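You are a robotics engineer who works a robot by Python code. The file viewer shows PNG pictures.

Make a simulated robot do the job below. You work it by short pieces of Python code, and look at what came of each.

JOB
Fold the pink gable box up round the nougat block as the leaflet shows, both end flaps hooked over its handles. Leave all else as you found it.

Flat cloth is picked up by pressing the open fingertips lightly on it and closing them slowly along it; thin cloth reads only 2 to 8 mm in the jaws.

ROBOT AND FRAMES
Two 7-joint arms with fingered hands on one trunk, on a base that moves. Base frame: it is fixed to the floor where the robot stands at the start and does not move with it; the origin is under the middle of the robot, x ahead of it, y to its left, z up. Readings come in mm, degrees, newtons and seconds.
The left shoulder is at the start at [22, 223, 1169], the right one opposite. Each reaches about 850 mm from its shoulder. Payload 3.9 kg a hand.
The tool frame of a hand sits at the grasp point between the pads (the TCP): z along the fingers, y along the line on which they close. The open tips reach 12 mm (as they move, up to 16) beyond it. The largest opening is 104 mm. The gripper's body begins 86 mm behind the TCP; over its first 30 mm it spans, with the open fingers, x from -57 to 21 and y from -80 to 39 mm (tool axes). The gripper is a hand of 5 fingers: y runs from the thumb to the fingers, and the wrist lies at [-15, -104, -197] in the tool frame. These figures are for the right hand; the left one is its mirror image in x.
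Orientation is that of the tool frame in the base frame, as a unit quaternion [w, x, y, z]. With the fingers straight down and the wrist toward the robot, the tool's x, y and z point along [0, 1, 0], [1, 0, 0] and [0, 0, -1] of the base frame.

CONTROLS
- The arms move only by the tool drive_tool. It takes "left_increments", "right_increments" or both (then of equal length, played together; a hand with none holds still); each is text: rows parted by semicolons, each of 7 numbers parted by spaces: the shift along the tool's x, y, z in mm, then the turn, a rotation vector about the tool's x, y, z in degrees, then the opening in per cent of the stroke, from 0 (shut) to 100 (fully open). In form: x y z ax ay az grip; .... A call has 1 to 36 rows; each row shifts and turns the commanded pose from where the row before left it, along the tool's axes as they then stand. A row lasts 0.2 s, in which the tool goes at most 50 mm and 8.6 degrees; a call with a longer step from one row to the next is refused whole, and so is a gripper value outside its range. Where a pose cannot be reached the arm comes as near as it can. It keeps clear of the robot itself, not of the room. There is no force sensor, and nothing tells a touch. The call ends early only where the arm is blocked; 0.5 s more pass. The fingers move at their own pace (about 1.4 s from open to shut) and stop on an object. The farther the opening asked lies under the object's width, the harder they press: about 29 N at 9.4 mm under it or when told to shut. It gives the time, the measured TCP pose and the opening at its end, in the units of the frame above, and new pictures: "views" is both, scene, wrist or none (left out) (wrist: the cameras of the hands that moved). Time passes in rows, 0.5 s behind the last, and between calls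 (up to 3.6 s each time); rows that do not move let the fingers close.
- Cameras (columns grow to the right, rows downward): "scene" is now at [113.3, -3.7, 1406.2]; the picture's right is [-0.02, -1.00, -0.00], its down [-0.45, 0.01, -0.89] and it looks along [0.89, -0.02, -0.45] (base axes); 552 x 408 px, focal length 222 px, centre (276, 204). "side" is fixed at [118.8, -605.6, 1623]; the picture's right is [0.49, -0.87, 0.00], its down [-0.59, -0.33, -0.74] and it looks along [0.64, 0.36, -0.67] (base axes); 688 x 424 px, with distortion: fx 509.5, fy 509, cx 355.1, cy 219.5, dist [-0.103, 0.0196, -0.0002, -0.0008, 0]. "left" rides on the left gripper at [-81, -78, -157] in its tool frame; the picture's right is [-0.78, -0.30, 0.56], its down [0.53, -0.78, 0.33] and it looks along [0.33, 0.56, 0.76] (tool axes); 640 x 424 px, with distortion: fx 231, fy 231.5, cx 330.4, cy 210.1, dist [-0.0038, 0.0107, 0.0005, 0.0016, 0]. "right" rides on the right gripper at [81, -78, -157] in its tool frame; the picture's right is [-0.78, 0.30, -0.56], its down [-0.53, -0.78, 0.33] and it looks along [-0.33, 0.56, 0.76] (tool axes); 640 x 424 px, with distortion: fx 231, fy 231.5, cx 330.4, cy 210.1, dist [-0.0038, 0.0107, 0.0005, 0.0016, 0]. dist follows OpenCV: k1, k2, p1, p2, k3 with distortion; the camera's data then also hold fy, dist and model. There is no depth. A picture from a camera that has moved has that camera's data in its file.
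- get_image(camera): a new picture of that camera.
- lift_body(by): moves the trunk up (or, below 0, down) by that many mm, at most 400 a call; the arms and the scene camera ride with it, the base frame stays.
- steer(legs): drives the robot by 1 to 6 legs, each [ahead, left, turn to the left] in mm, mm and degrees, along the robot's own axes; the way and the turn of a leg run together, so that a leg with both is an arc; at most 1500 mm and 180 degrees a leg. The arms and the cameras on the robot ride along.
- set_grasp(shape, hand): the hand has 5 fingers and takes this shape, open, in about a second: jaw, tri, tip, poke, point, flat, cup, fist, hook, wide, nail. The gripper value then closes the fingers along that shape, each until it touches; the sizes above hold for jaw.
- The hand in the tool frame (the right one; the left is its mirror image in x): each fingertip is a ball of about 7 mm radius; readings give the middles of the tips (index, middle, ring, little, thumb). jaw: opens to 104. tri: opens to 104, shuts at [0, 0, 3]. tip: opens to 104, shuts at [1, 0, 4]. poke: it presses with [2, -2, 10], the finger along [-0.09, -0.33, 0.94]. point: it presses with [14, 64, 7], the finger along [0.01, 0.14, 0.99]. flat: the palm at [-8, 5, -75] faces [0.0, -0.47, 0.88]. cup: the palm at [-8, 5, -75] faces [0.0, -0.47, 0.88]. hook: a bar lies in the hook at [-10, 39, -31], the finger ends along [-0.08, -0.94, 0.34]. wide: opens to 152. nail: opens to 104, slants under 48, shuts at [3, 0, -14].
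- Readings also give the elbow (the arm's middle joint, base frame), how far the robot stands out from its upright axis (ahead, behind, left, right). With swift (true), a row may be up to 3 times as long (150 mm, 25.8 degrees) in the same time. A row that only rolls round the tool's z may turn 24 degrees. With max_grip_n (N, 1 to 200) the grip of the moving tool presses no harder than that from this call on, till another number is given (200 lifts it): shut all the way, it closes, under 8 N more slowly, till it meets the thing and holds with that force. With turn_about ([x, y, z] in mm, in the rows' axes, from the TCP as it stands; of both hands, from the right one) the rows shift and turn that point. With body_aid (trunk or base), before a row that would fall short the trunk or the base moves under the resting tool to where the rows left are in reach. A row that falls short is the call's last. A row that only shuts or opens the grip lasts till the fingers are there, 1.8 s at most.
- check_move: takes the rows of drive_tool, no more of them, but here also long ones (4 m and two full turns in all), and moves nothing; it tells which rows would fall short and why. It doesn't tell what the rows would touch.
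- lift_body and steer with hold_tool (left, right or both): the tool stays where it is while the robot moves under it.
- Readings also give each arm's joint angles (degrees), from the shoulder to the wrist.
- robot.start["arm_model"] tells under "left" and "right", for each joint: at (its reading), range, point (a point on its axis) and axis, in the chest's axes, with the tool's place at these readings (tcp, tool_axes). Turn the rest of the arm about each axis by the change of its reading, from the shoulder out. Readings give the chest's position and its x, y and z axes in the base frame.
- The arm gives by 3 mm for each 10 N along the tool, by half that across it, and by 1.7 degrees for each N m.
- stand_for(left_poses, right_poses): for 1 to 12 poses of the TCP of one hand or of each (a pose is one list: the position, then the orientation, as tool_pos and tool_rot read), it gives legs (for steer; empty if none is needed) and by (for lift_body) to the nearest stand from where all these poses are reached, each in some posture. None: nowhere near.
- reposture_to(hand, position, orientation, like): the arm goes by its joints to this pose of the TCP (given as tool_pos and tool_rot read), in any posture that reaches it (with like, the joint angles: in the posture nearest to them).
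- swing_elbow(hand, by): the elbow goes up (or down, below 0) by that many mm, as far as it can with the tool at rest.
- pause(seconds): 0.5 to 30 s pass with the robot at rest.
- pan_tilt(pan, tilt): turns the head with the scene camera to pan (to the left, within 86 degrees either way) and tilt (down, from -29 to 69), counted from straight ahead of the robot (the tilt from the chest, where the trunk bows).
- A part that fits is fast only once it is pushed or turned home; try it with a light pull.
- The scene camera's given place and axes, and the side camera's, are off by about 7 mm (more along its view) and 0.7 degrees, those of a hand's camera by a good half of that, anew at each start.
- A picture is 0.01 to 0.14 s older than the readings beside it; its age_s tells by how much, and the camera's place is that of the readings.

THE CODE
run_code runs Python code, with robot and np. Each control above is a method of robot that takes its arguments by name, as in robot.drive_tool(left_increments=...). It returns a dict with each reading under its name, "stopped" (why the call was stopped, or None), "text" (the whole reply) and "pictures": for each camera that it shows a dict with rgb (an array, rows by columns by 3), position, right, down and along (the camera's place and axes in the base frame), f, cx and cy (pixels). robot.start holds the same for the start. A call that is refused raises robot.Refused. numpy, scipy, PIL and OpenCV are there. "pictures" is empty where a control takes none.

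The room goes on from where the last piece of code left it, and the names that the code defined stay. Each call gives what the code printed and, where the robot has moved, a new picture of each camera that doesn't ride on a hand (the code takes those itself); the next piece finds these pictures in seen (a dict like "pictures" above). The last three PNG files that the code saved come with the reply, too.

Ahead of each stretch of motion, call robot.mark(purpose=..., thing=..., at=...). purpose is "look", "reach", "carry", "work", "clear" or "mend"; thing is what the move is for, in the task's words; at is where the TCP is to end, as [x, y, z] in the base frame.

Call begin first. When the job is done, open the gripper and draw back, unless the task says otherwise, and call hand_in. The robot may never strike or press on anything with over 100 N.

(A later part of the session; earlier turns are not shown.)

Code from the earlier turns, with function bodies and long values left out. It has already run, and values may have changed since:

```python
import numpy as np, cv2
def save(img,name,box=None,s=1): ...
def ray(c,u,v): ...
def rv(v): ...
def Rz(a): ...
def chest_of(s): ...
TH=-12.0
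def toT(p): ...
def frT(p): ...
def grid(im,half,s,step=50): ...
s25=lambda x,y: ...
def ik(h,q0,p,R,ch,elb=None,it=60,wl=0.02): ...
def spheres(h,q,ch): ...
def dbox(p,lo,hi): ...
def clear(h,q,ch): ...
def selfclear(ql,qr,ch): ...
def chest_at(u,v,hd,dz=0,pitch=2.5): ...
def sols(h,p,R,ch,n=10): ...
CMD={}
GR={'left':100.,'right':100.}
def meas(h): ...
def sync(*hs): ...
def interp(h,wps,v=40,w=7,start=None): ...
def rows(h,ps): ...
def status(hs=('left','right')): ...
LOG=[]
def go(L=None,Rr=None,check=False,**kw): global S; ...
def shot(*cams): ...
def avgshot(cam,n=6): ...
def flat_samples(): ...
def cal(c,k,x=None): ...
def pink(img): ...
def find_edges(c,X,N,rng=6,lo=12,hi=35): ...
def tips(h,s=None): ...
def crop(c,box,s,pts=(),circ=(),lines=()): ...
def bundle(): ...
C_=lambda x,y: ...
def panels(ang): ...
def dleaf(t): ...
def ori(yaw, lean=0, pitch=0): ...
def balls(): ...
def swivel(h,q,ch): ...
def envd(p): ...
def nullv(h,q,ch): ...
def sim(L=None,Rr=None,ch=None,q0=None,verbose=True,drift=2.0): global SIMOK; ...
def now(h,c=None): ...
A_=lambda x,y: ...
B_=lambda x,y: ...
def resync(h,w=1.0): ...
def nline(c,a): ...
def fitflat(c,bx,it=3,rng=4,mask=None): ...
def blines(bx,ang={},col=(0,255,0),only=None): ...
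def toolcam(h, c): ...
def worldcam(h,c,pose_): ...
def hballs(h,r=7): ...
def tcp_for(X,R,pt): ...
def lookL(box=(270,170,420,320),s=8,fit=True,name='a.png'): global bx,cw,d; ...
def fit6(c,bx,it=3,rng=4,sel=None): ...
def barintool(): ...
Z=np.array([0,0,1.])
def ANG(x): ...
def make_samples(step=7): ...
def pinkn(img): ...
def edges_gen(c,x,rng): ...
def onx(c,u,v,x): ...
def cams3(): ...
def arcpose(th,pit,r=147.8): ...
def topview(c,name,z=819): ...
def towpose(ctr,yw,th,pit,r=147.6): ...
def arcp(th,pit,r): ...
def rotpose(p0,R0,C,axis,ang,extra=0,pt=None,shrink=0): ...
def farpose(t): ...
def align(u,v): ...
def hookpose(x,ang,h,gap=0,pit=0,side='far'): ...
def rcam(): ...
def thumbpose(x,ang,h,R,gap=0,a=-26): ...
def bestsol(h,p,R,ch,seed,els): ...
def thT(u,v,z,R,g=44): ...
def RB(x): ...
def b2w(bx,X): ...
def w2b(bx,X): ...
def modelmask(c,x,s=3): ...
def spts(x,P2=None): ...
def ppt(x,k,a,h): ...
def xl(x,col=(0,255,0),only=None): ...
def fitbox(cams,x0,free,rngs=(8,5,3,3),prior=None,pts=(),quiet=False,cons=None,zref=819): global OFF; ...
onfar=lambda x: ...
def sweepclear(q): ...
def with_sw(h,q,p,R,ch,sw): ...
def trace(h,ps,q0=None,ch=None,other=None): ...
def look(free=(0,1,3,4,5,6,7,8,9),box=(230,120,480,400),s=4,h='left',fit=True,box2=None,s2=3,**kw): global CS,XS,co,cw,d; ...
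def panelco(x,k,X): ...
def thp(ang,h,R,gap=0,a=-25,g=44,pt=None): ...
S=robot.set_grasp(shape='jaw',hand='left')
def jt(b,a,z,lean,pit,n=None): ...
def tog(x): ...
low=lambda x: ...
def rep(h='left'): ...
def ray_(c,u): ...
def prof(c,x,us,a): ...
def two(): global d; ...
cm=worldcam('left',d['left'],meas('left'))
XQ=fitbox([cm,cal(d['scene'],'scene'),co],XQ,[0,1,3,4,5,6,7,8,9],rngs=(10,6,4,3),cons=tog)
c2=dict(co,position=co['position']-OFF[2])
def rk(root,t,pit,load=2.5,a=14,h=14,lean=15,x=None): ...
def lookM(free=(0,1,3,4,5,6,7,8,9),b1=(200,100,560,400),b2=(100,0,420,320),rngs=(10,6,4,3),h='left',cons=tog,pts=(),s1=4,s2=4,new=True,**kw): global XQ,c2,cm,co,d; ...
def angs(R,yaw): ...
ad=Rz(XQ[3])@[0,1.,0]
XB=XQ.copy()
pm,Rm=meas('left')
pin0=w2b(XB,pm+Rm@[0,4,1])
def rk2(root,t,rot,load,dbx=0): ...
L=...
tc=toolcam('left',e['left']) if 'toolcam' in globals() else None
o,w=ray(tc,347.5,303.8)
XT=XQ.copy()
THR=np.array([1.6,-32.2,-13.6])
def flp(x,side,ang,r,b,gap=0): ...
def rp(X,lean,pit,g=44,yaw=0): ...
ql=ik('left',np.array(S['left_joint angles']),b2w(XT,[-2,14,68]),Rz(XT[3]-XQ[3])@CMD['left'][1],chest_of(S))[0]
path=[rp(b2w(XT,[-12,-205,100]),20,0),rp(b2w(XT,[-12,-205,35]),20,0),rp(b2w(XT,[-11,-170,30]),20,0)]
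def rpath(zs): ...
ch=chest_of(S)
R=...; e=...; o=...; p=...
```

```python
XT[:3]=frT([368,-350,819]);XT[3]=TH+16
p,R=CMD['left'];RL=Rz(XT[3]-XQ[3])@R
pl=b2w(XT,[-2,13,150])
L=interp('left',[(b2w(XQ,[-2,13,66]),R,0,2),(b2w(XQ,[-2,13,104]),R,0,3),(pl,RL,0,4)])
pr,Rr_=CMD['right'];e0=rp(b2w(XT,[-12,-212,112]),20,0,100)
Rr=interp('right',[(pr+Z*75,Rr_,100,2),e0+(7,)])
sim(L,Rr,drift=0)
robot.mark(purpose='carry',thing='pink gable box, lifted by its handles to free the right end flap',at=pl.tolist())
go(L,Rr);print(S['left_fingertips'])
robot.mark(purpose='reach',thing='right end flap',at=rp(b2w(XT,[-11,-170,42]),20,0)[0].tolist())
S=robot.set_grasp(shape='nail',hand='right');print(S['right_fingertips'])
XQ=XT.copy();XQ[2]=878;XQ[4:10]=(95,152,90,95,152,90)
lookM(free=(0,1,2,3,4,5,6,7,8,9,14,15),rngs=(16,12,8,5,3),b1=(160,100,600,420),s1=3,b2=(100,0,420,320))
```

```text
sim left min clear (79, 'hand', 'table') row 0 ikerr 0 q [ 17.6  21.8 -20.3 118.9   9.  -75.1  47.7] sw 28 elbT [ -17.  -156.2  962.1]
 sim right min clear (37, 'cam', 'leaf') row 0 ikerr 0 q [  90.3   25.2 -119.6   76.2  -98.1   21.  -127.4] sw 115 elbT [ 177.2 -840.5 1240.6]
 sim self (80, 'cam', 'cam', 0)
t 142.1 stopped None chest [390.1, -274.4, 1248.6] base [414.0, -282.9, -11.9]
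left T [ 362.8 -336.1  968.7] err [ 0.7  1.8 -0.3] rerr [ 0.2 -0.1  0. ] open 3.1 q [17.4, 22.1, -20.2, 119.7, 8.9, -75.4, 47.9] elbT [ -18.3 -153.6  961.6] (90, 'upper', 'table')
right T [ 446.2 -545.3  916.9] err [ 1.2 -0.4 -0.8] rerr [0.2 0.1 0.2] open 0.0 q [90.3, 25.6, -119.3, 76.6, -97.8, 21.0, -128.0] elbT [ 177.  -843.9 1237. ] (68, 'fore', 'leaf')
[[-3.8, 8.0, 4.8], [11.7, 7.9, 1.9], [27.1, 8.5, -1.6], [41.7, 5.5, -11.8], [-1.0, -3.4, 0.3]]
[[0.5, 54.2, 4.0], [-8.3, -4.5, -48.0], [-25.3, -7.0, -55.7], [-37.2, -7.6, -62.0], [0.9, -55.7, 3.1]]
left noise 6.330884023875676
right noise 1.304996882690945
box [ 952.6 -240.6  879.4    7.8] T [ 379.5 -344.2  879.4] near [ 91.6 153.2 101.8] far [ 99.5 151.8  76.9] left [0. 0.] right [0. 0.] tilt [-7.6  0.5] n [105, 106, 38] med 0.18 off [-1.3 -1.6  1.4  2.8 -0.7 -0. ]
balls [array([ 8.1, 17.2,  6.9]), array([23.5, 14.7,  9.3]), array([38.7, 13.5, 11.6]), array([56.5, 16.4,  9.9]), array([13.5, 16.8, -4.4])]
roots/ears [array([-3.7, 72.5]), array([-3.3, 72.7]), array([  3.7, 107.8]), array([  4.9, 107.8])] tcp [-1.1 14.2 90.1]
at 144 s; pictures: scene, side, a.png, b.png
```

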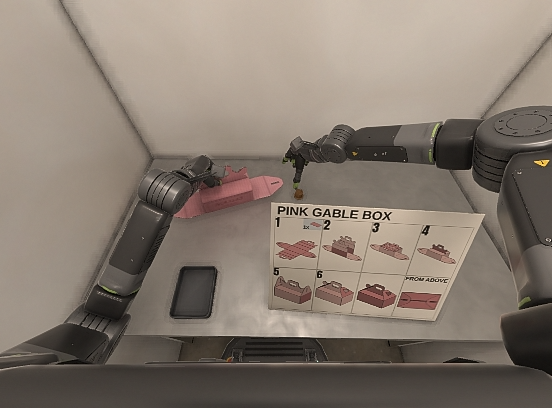

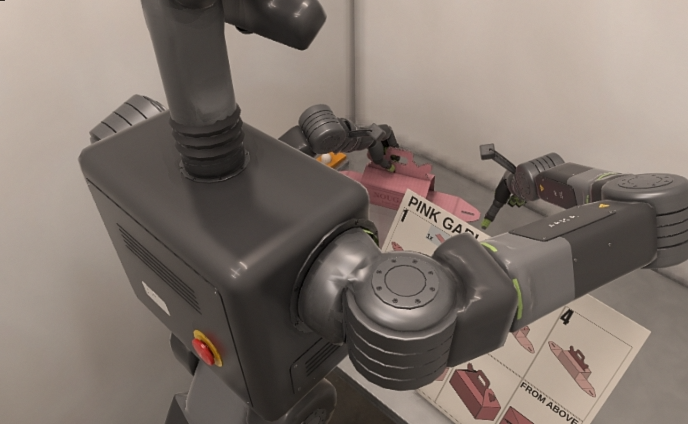

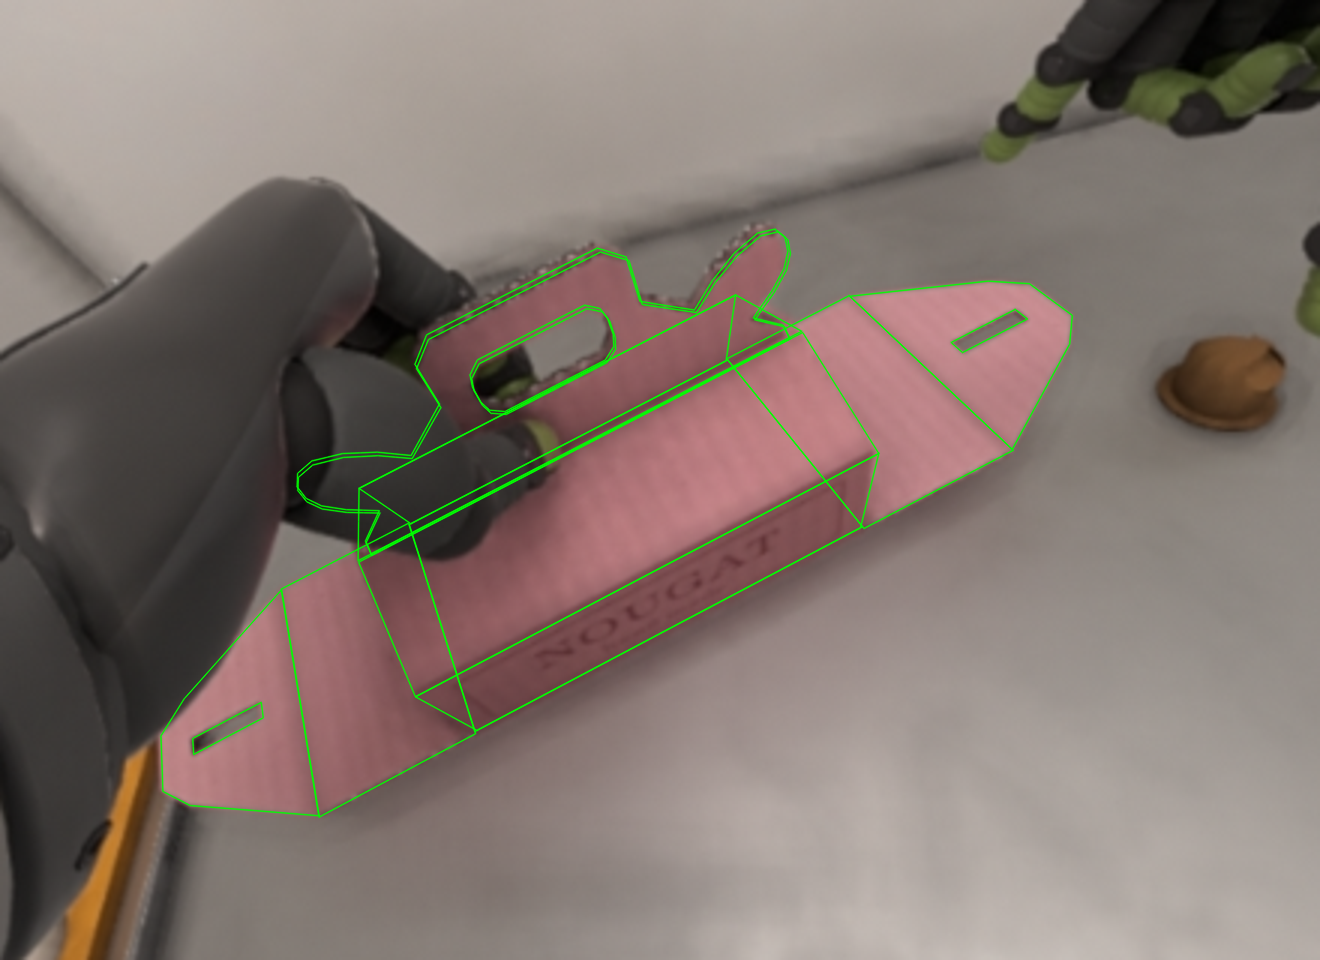

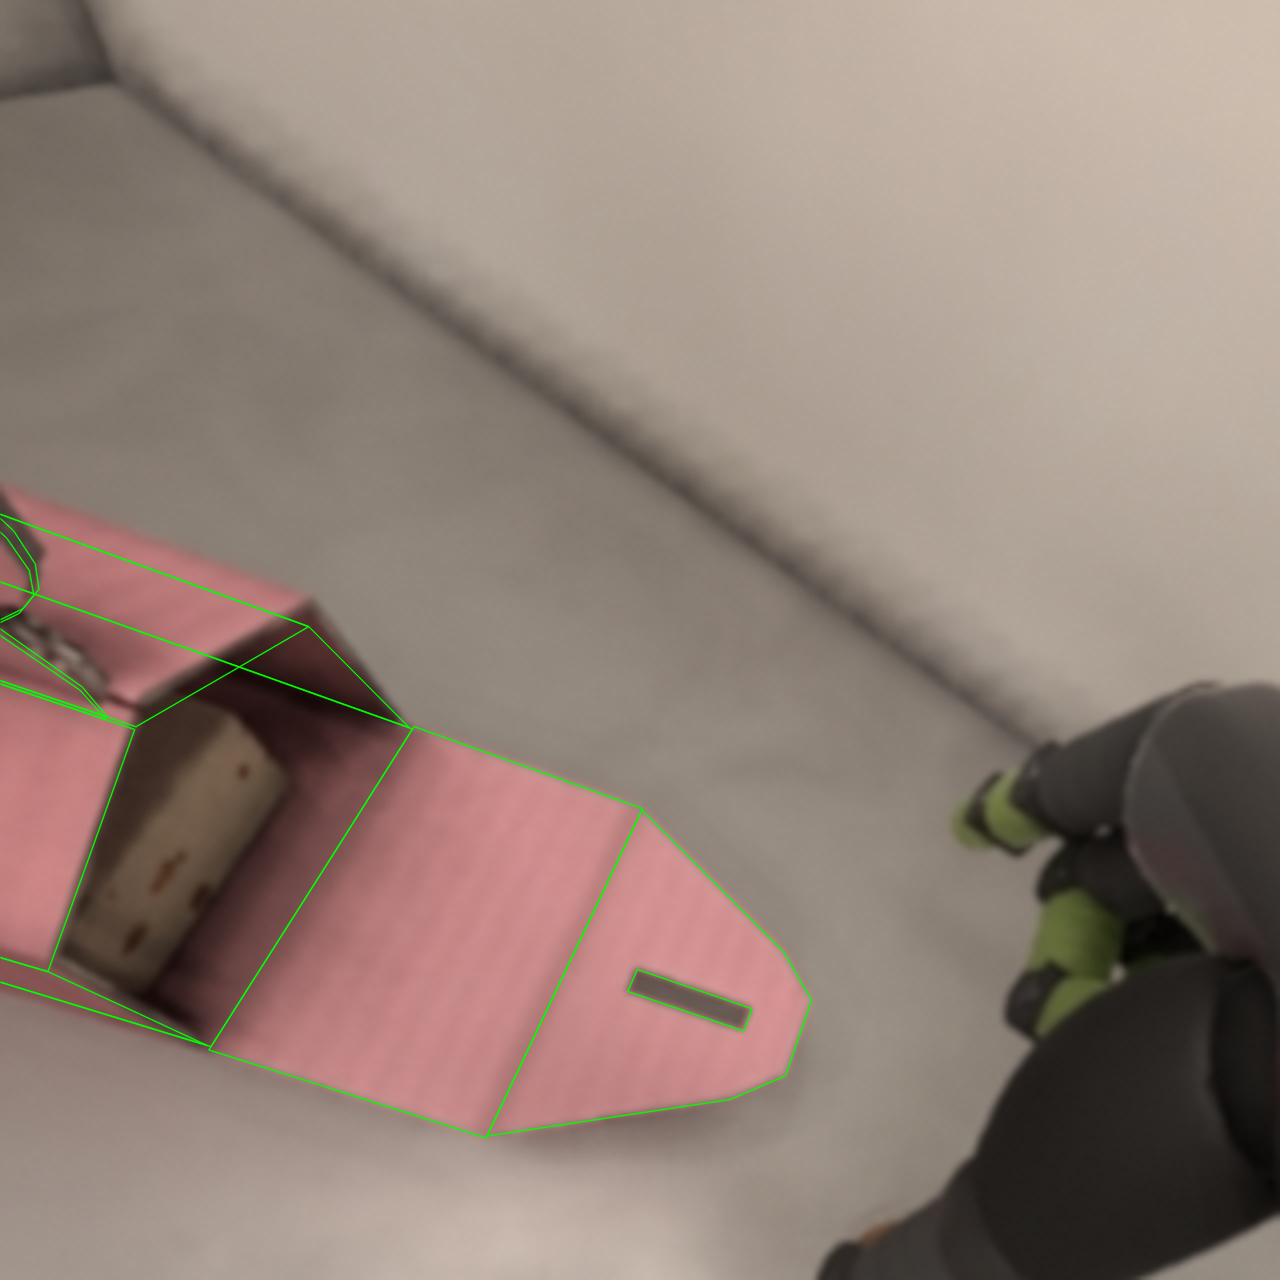

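```python
p,R=CMD['left'];Q=Rz(XT[3]-XQ[3]);pl=np.r_[(Q@(p-XQ[:3]))[:2]+XT[:2],p[2]]
L=interp('left',[(pl,Q@R,0,3)])
GR['right']=44
Rr=interp('right',[rp(b2w(XT,[-11,-210,75]),20,0)+(3,),rp(b2w(XT,[-11,-208,41]),20,0)+(2,),rp(b2w(XT,[-11,-171,39]),20,0)+(3,)])
sim(L,Rr,drift=0)
if SIMOK>15:
    go(L,Rr);print(S['right_fingertips'],swivel('right',np.array(S['right_joint angles']),chest_of(S)))
    XQ[[0,1,3]]=XT[[0,1,3]]
    lookM(free=(0,1,2,3,4,5,6,7,8,9,12,13,14,15),rngs=(10,8,5,3),b1=(160,100,600,420),s1=3,b2=(100,60,420,380))
    print('thumb',w2b(XQ,meas('right')[0]+meas('right')[1]@S['right_fingertips'][4]-OFF[2]))
```

```text
sim left min clear (90, 'upper', 'table') row 0 ikerr 0 q [ 16.5  23.6 -20.3 120.9  12.5 -74.1  45.9] sw 29 elbT [ -21.9 -145.5  962.8]
 sim right min clear (23, 'fore', 'leaf') row 7 ikerr 0 q [  80.8   18.4 -118.6   69.3 -113.6   18.3 -114.7] sw 113 elbT [ 185.8 -802.5 1187.8]
 sim self (137, 'hand', 'cam', 7)
t 146.4 stopped None chest [389.7, -274.4, 1247.5] base [414.0, -282.9, -11.9]
left T [ 350.5 -343.   969.8] err [-1.  -0.1  0.8] rerr [0.1 0.1 0. ] open 3.2 q [16.6, 23.7, -20.2, 121.4, 12.6, -74.8, 45.8] elbT [ -26.4 -144.5  961.4] (91, 'upper', 'table')
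right T [ 433.4 -504.9  843.5] err [-1.   0.8 -1.2] rerr [0.4 0.1 0.4] open 44.6 q [81.1, 18.4, -119.0, 69.5, -112.6, 17.8, -115.5] elbT [ 186.4 -803.1 1188. ] (23, 'fore', 'leaf')
[[1.1, 30.5, -14.5], [-8.9, -2.4, -47.2], [-25.3, -7.0, -55.7], [-37.2, -7.6, -62.0], [1.8, -30.0, -15.2]] 112.987529317656
left noise 1.9325969797154678
right noise 1.0937312493717344
box [ 939.9 -246.5  879.4    4.4] T [ 368.3 -352.7  879.4] near [ 93.3 150.1  97.4] far [ 98.6 151.6  81.9] left [0. 0.] right [1.9 0.9] tilt [-8.2  0.1] n [86, 107, 31] med 0.18 off [-2.2 -0.9  1.9  2.   0.8 -0.9]
balls [array([ 6.4, 17.9,  7. ]), array([23.1, 13.4,  7.8]), array([39.3,  9.9, 10.4]), array([56.4, 16.7, 10.1]), array([13.5, 15.9, -5.4])]
roots/ears [array([-3.1, 74.4]), array([-2.4, 73. ]), array([  1.5, 110.1]), array([  2.7, 108.6])] tcp [-1.4 14.4 91.5]
thumb [ -15.2 -168.8  -17.8]
at 146 s; pictures: scene, side, a.png, b.png
```

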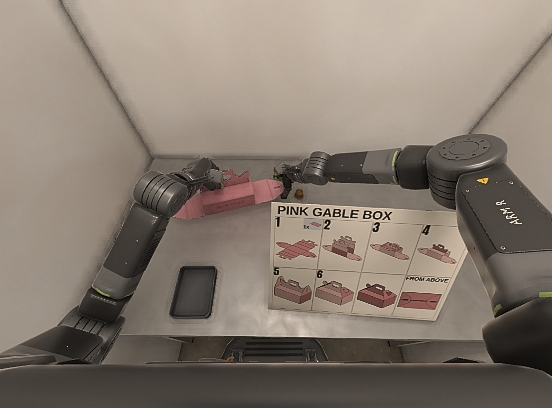

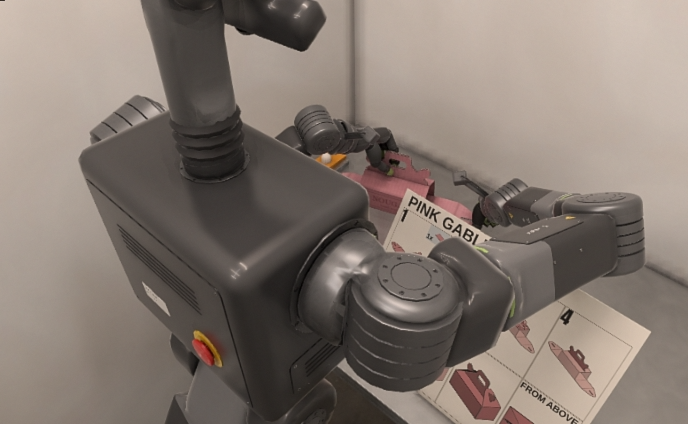

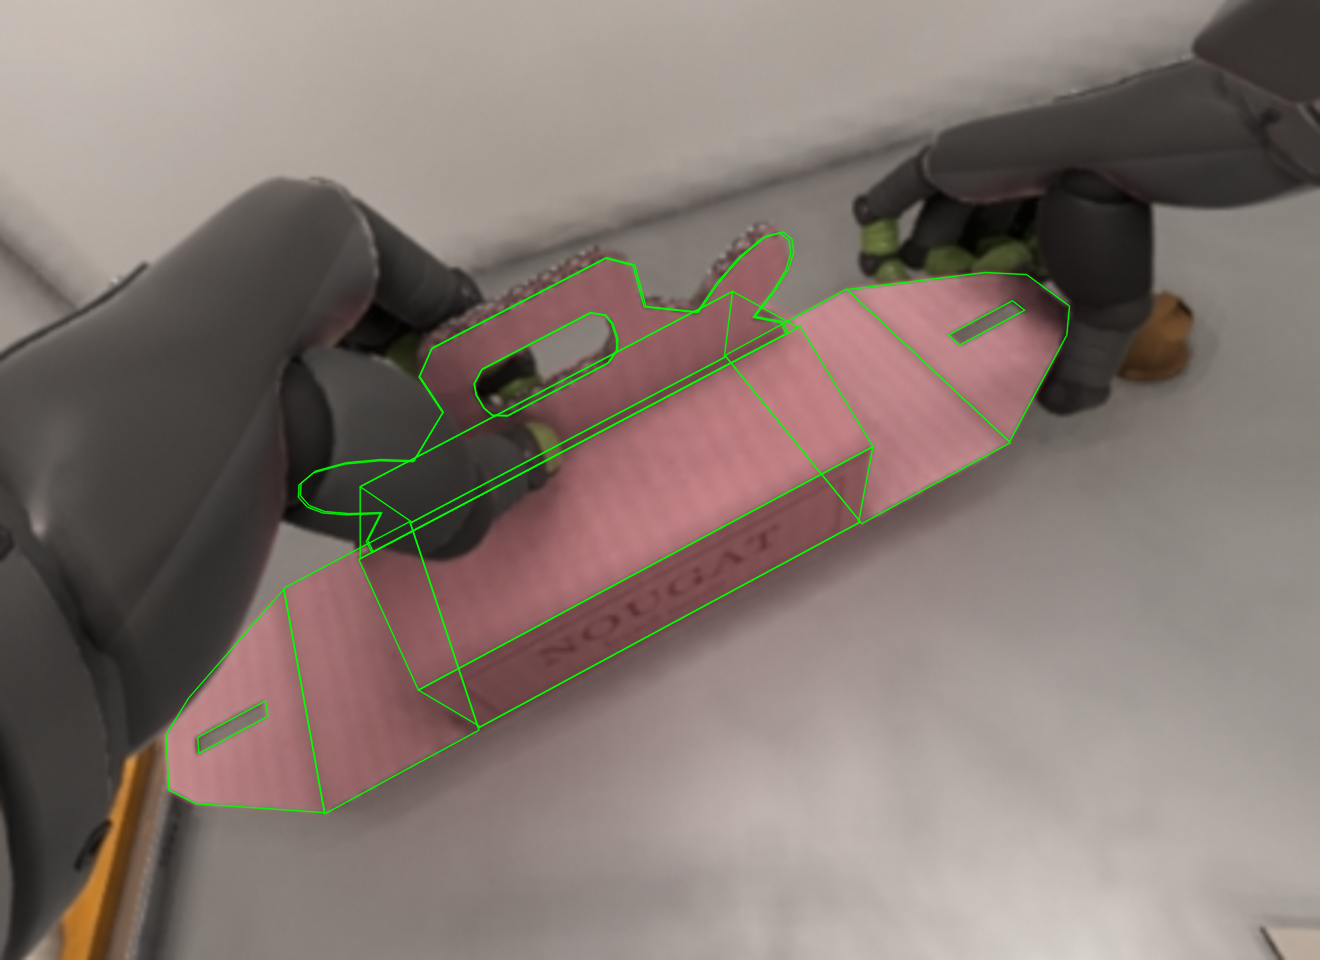

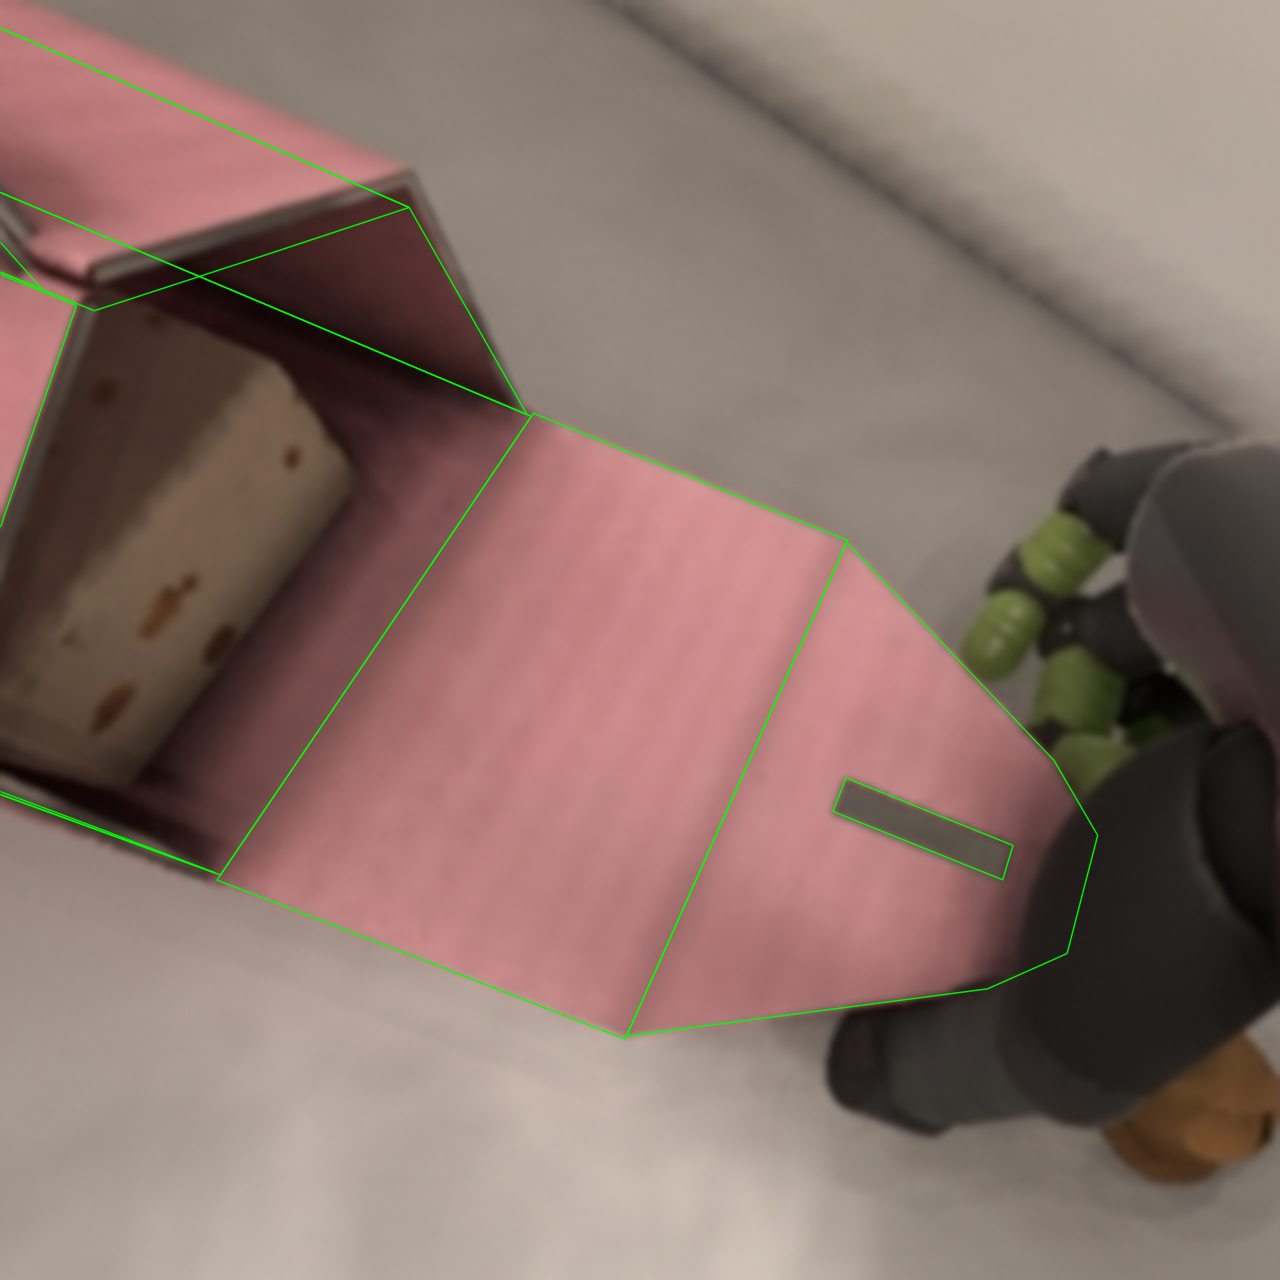

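```python
THR=np.array(S['right_fingertips'][4]);resync('right',.5)
XT[[0,1,3]]=XQ[[0,1,3]];XT[2]=819
p,R=CMD['left'];c0=w2b(XT,p);print(c0)
L=interp('left',[(b2w(XT,[c0[0],c0[1],100]),R,0,3),(b2w(XT,[-3,c0[1],84]),R,0,2),(b2w(XT,[-2,c0[1],65]),R,0,3)])
Rr=interp('right',[rp(b2w(XT,[-11,-166,39]),20,0)+(3,),rp(flp(XT,'right',(25,32),35,-11),20,0)+(2,)])
Rr+= [Rr[-1]]*3
for ang,lean,pit in [((35,45),21,0),((47,59),22,-1),((60,73),24,-3)]:
    Rr.append(rp(flp(XT,'right',ang,35,-11),lean,pit))
sim(L+[L[-1]]*3,Rr,drift=0)
robot.mark(purpose='work',thing='right end wall of the pink gable box',at=Rr[-1][0].tolist())
go(L,Rr);print(S['left_fingertips'],S['right_fingertips'],swivel('right',np.array(S['right_joint angles']),chest_of(S)))
XQ=XT.copy();XQ[12:14]=(60,73)
lookM(free=(0,1,3,4,5,6,7,8,9,12,13),rngs=(10,8,5,3),b1=(200,100,560,400),s1=4,b2=(130,60,450,380))
print('thumb',panelco(XQ,'rightflap',meas('right')[0]+meas('right')[1]@S['right_fingertips'][4]-OFF[2]))
```

```text
[-13.3  14.2 150. ]
 sim left min clear (87, 'upper', 'table') row 2 ikerr 0 q [ 10.5  22.7 -21.8 110.    8.5 -58.3  45.2] sw 30 elbT [ -52.6 -150.9  950.3]
 sim right min clear (19, 'fore', 'leaf') row 4 ikerr 0 q [  85.2   15.7 -117.8   72.1 -101.9   21.  -119.3] sw 112 elbT [ 193.  -787.9 1210.7]
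 sim self (87, 'cam', 'cam', 10)
t 149.1 stopped None chest [388.2, -273.0, 1247.5] base [414.0, -282.9, -11.9]
left T [ 363.2 -339.1  888.3] err [1.  0.3 4.3] rerr [ 0.5 -0.3 -0.2] open 3.2 q [10.7, 22.6, -21.5, 110.8, 8.6, -59.2, 44.5] elbT [ -53.5 -151.4  953. ] (87, 'upper', 'table')
right T [ 418.9 -460.8  883.7] err [-0.1 -0.8 -1.4] rerr [-0.  -0.2  0.2] open 45.5 q [84.9, 16.0, -117.2, 72.2, -102.0, 21.5, -119.9] elbT [ 189.6 -790.9 1208.6] (44, 'fore', 'leaf')
[[-5.0, 8.4, 3.8], [10.8, 6.2, 1.6], [26.0, 5.7, -3.3], [42.2, 6.0, -12.8], [-1.4, -5.0, 0.7]] [[1.1, 30.5, -14.5], [-8.8, -4.5, -47.6], [-25.3, -7.0, -55.7], [-37.2, -7.6, -62.0], [1.1, -30.1, -13.8]] 111.51331043663559
left noise 2.0808797992580073
right noise 2.864605635190917
box [ 940.5 -246.2  819.     4.3] T [ 368.8 -352.2  819. ] near [ 92.4 184.2  87.4] far [ 88.1 186.6  92.6] left [0. 0.] right [60.6 67. ] tilt [0. 0.] n [83, 87, 101] med 0.21 off [ 0.9 -1.9  0.1  1.2  0.9  1.6]
balls [array([ 7.2, 17.7,  5.7]), array([22.8, 14. ,  6.1]), array([38.7, 13.3,  7.6]), array([57.1, 16.7,  9.4]), array([13.2, 16.7, -7.1])]
roots/ears [array([ 1.2, 51.6]), array([ 3. , 49.9]), array([-0.4, 87.5]), array([ 1.4, 85.9])] tcp [-1.7 14.1 69.3]
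thumb [-13.   32.1   8.6]
at 149 s; pictures: scene, side, a.png, b.png
```

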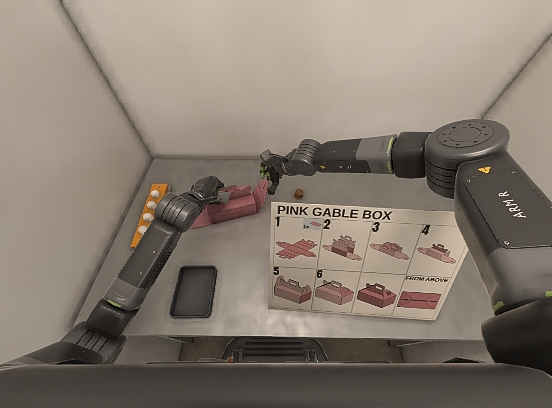

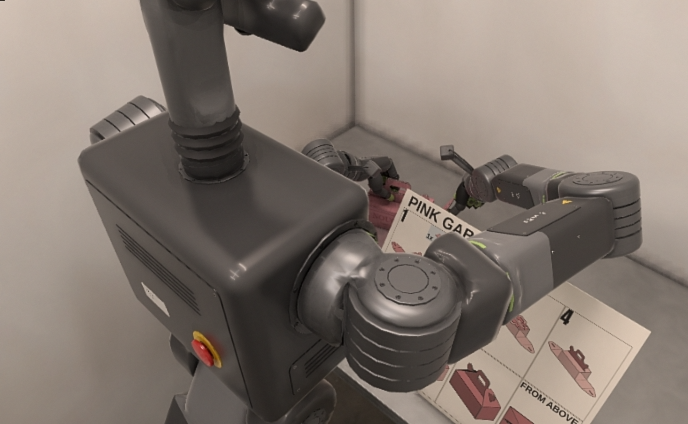

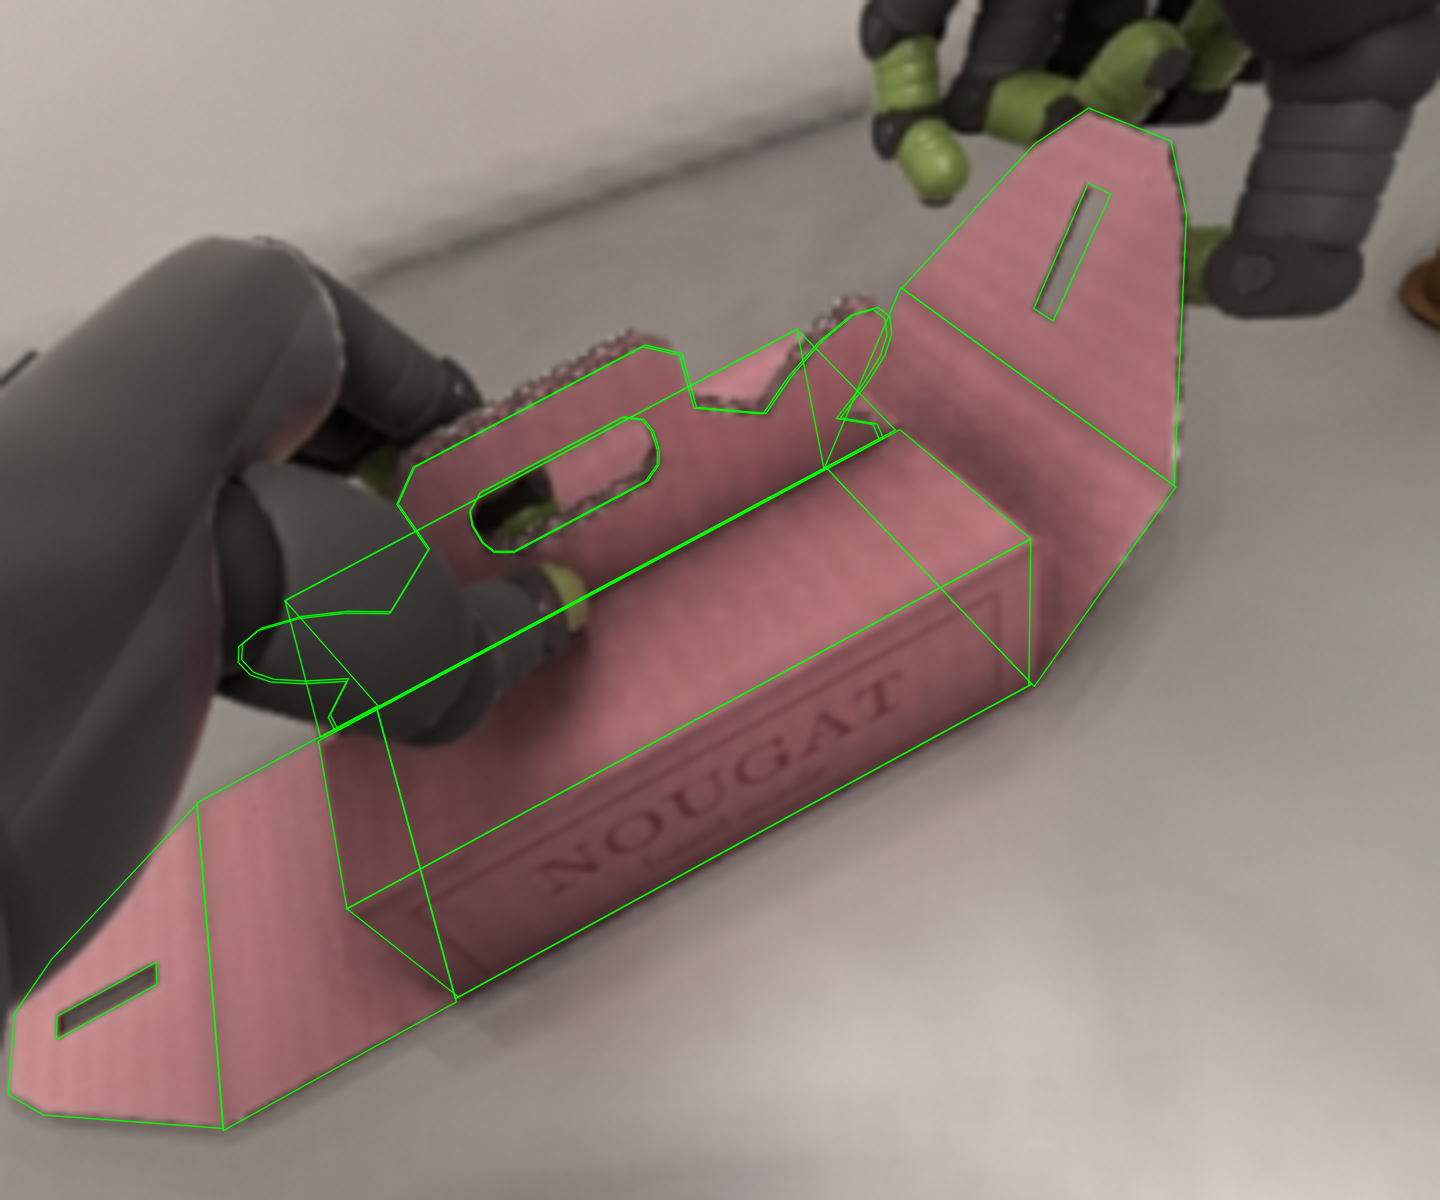

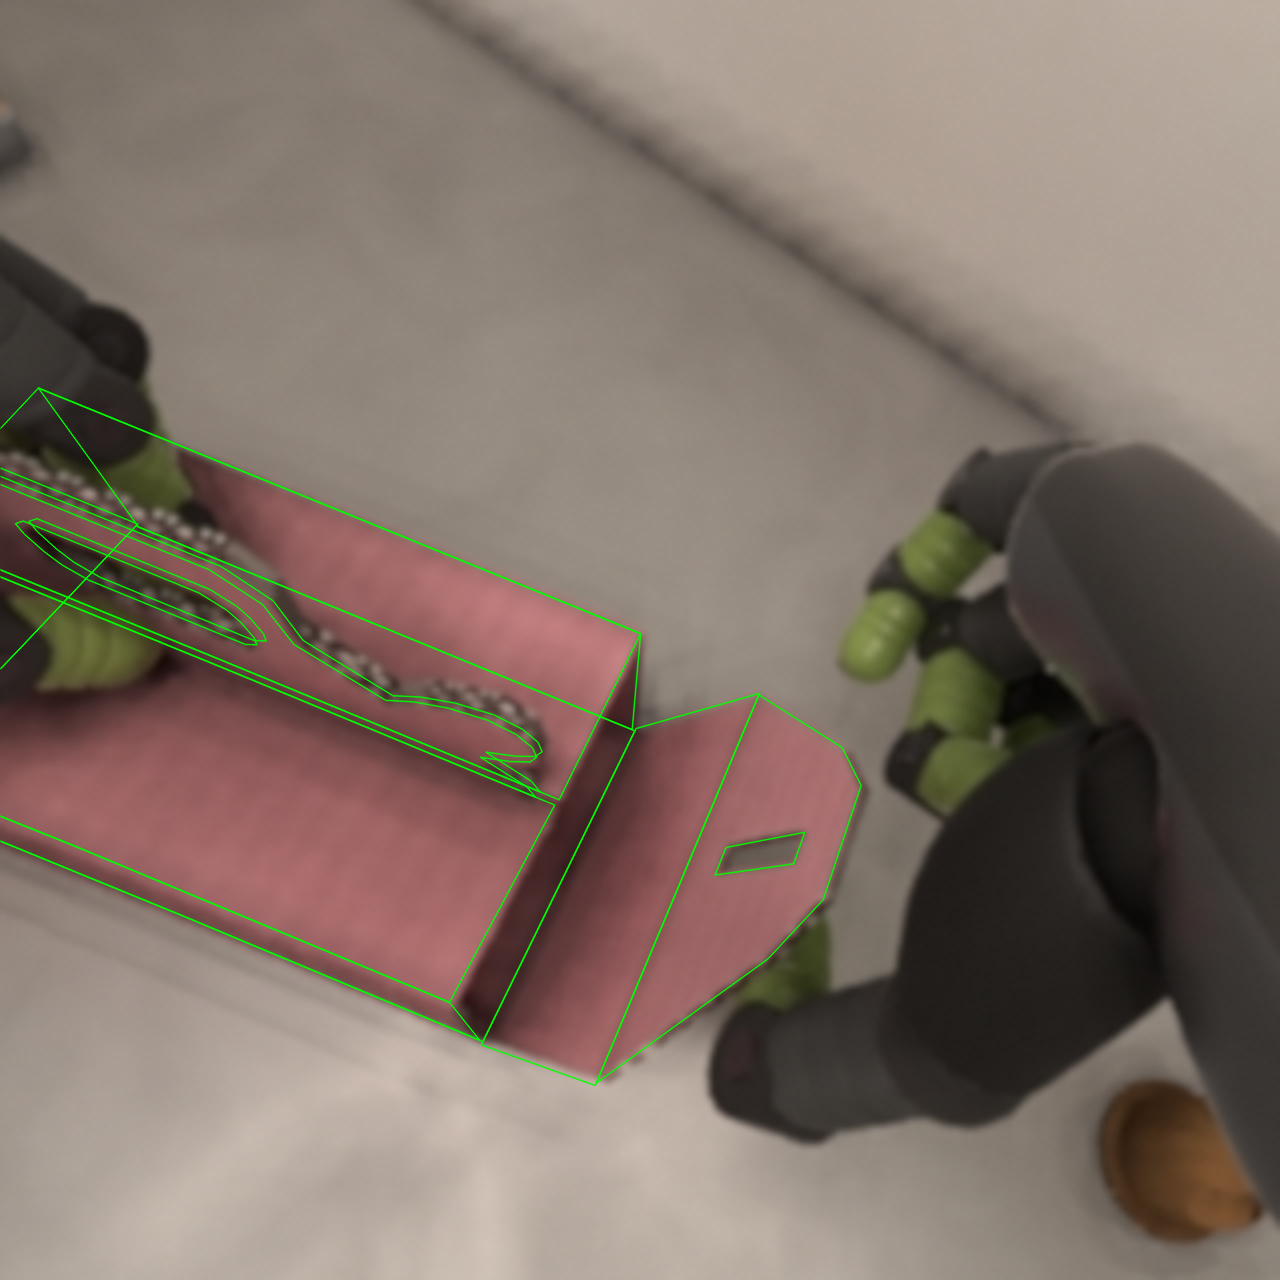

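```python
XT[[0,1,3]]=XQ[[0,1,3]];bd=Rz(XT[3])@[1,0,0.];ad=Rz(XT[3])@[0,1.,0]
p,R=CMD['left'];L=interp('left',[(p+Z*3-bd*1,R,0,2)])
THR=np.array([1.2,-30.1,-14.2]);OR=OFF[2].copy()+(CMD['right'][0]-meas('right')[0]);print(OR)
Rr=[rp(flp(XT,'right',ang,35,-12,.5)+OR,lean,pit) for ang,lean,pit in [((68,75),25,-5),((76,83),26,-7),((82,89),27,-8)]]
sim(L,Rr,drift=0)
go(L,Rr);print(swivel('right',np.array(S['right_joint angles']),chest_of(S)))
XQ[12:14]=(82,89);XQ[4:10]=(91,181,88,89,179,92)
lookM(free=(0,1,3,4,5,6,7,8,9,12,13),rngs=(6,4,3),b1=(340,120,500,280),s1=7,b2=(230,170,390,330),s2=7)
print('thumb',panelco(XQ,'rightflap',meas('right')[0]+meas('right')[1]@S['right_fingertips'][4]-OFF[2]))
save(np.concatenate([crop(cm,(380,135,470,245),9),crop(c2,(255,200,345,310),9)],1),'c.png')
```

```text
[1.3 1.7 3. ]
 sim left min clear (86, 'upper', 'table') row 0 ikerr 0 q [ 10.7  22.2 -21.5 110.2   8.5 -58.9  44.8] sw 29 elbT [ -53.  -152.3  949.8]
 sim right min clear (49, 'fore', 'leaf') row 0 ikerr 0 q [  83.9   12.5 -113.    67.5  -86.1   26.3 -133.9] sw 108 elbT [ 194.1 -768.2 1204.7]
 sim self (83, 'cam', 'cam', 2)
t 150.2 stopped None chest [388.2, -272.6, 1247.5] base [414.0, -282.9, -11.9]
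left T [ 361.3 -339.3  892.4] err [0.1 0.5 5.4] rerr [ 0.6 -0.4 -0.2] open 3.2 q [10.6, 22.5, -21.4, 111.3, 8.5, -59.8, 44.6] elbT [ -53.5 -151.4  953. ] (87, 'upper', 'table')
right T [ 408.6 -428.1  896.7] err [-0.3 -0.4 -1.7] rerr [-0.2 -0.1 -0.1] open 45.7 q [83.8, 12.7, -112.6, 68.2, -88.0, 26.6, -132.4] elbT [ 194.1 -771.1 1202.7] (48, 'fore', 'leaf')
107.34200282896111
left noise 1.1945610247379035
right noise 3.8561489717472632
box [ 939.7 -245.5  819.     3.1] T [ 367.8 -351.7  819. ] near [ 91.1 177.1  85.3] far [ 88.3 177.5  95.6] left [0. 0.] right [83.8 89.2] tilt [0. 0.] n [86, 71, 88] med 0.21 off [ 0.2  0.1 -0.5  0.3  1.   0.3]
balls [array([ 5.8, 16.2,  5.1]), array([22.5, 12.9,  6.2]), array([38.9, 11.3,  7.6]), array([56.9, 15.6,  8.9]), array([12.6, 16. , -6.7])]
roots/ears [array([-0. , 56.6]), array([ 2.7, 56.3]), array([-3. , 92.4]), array([-0.9, 92.1])] tcp [-3.1 13.6 73.4]
thumb [-8.9 36.  11.7]
at 150 s; pictures: scene, side, a.png, b.png, c.png
```

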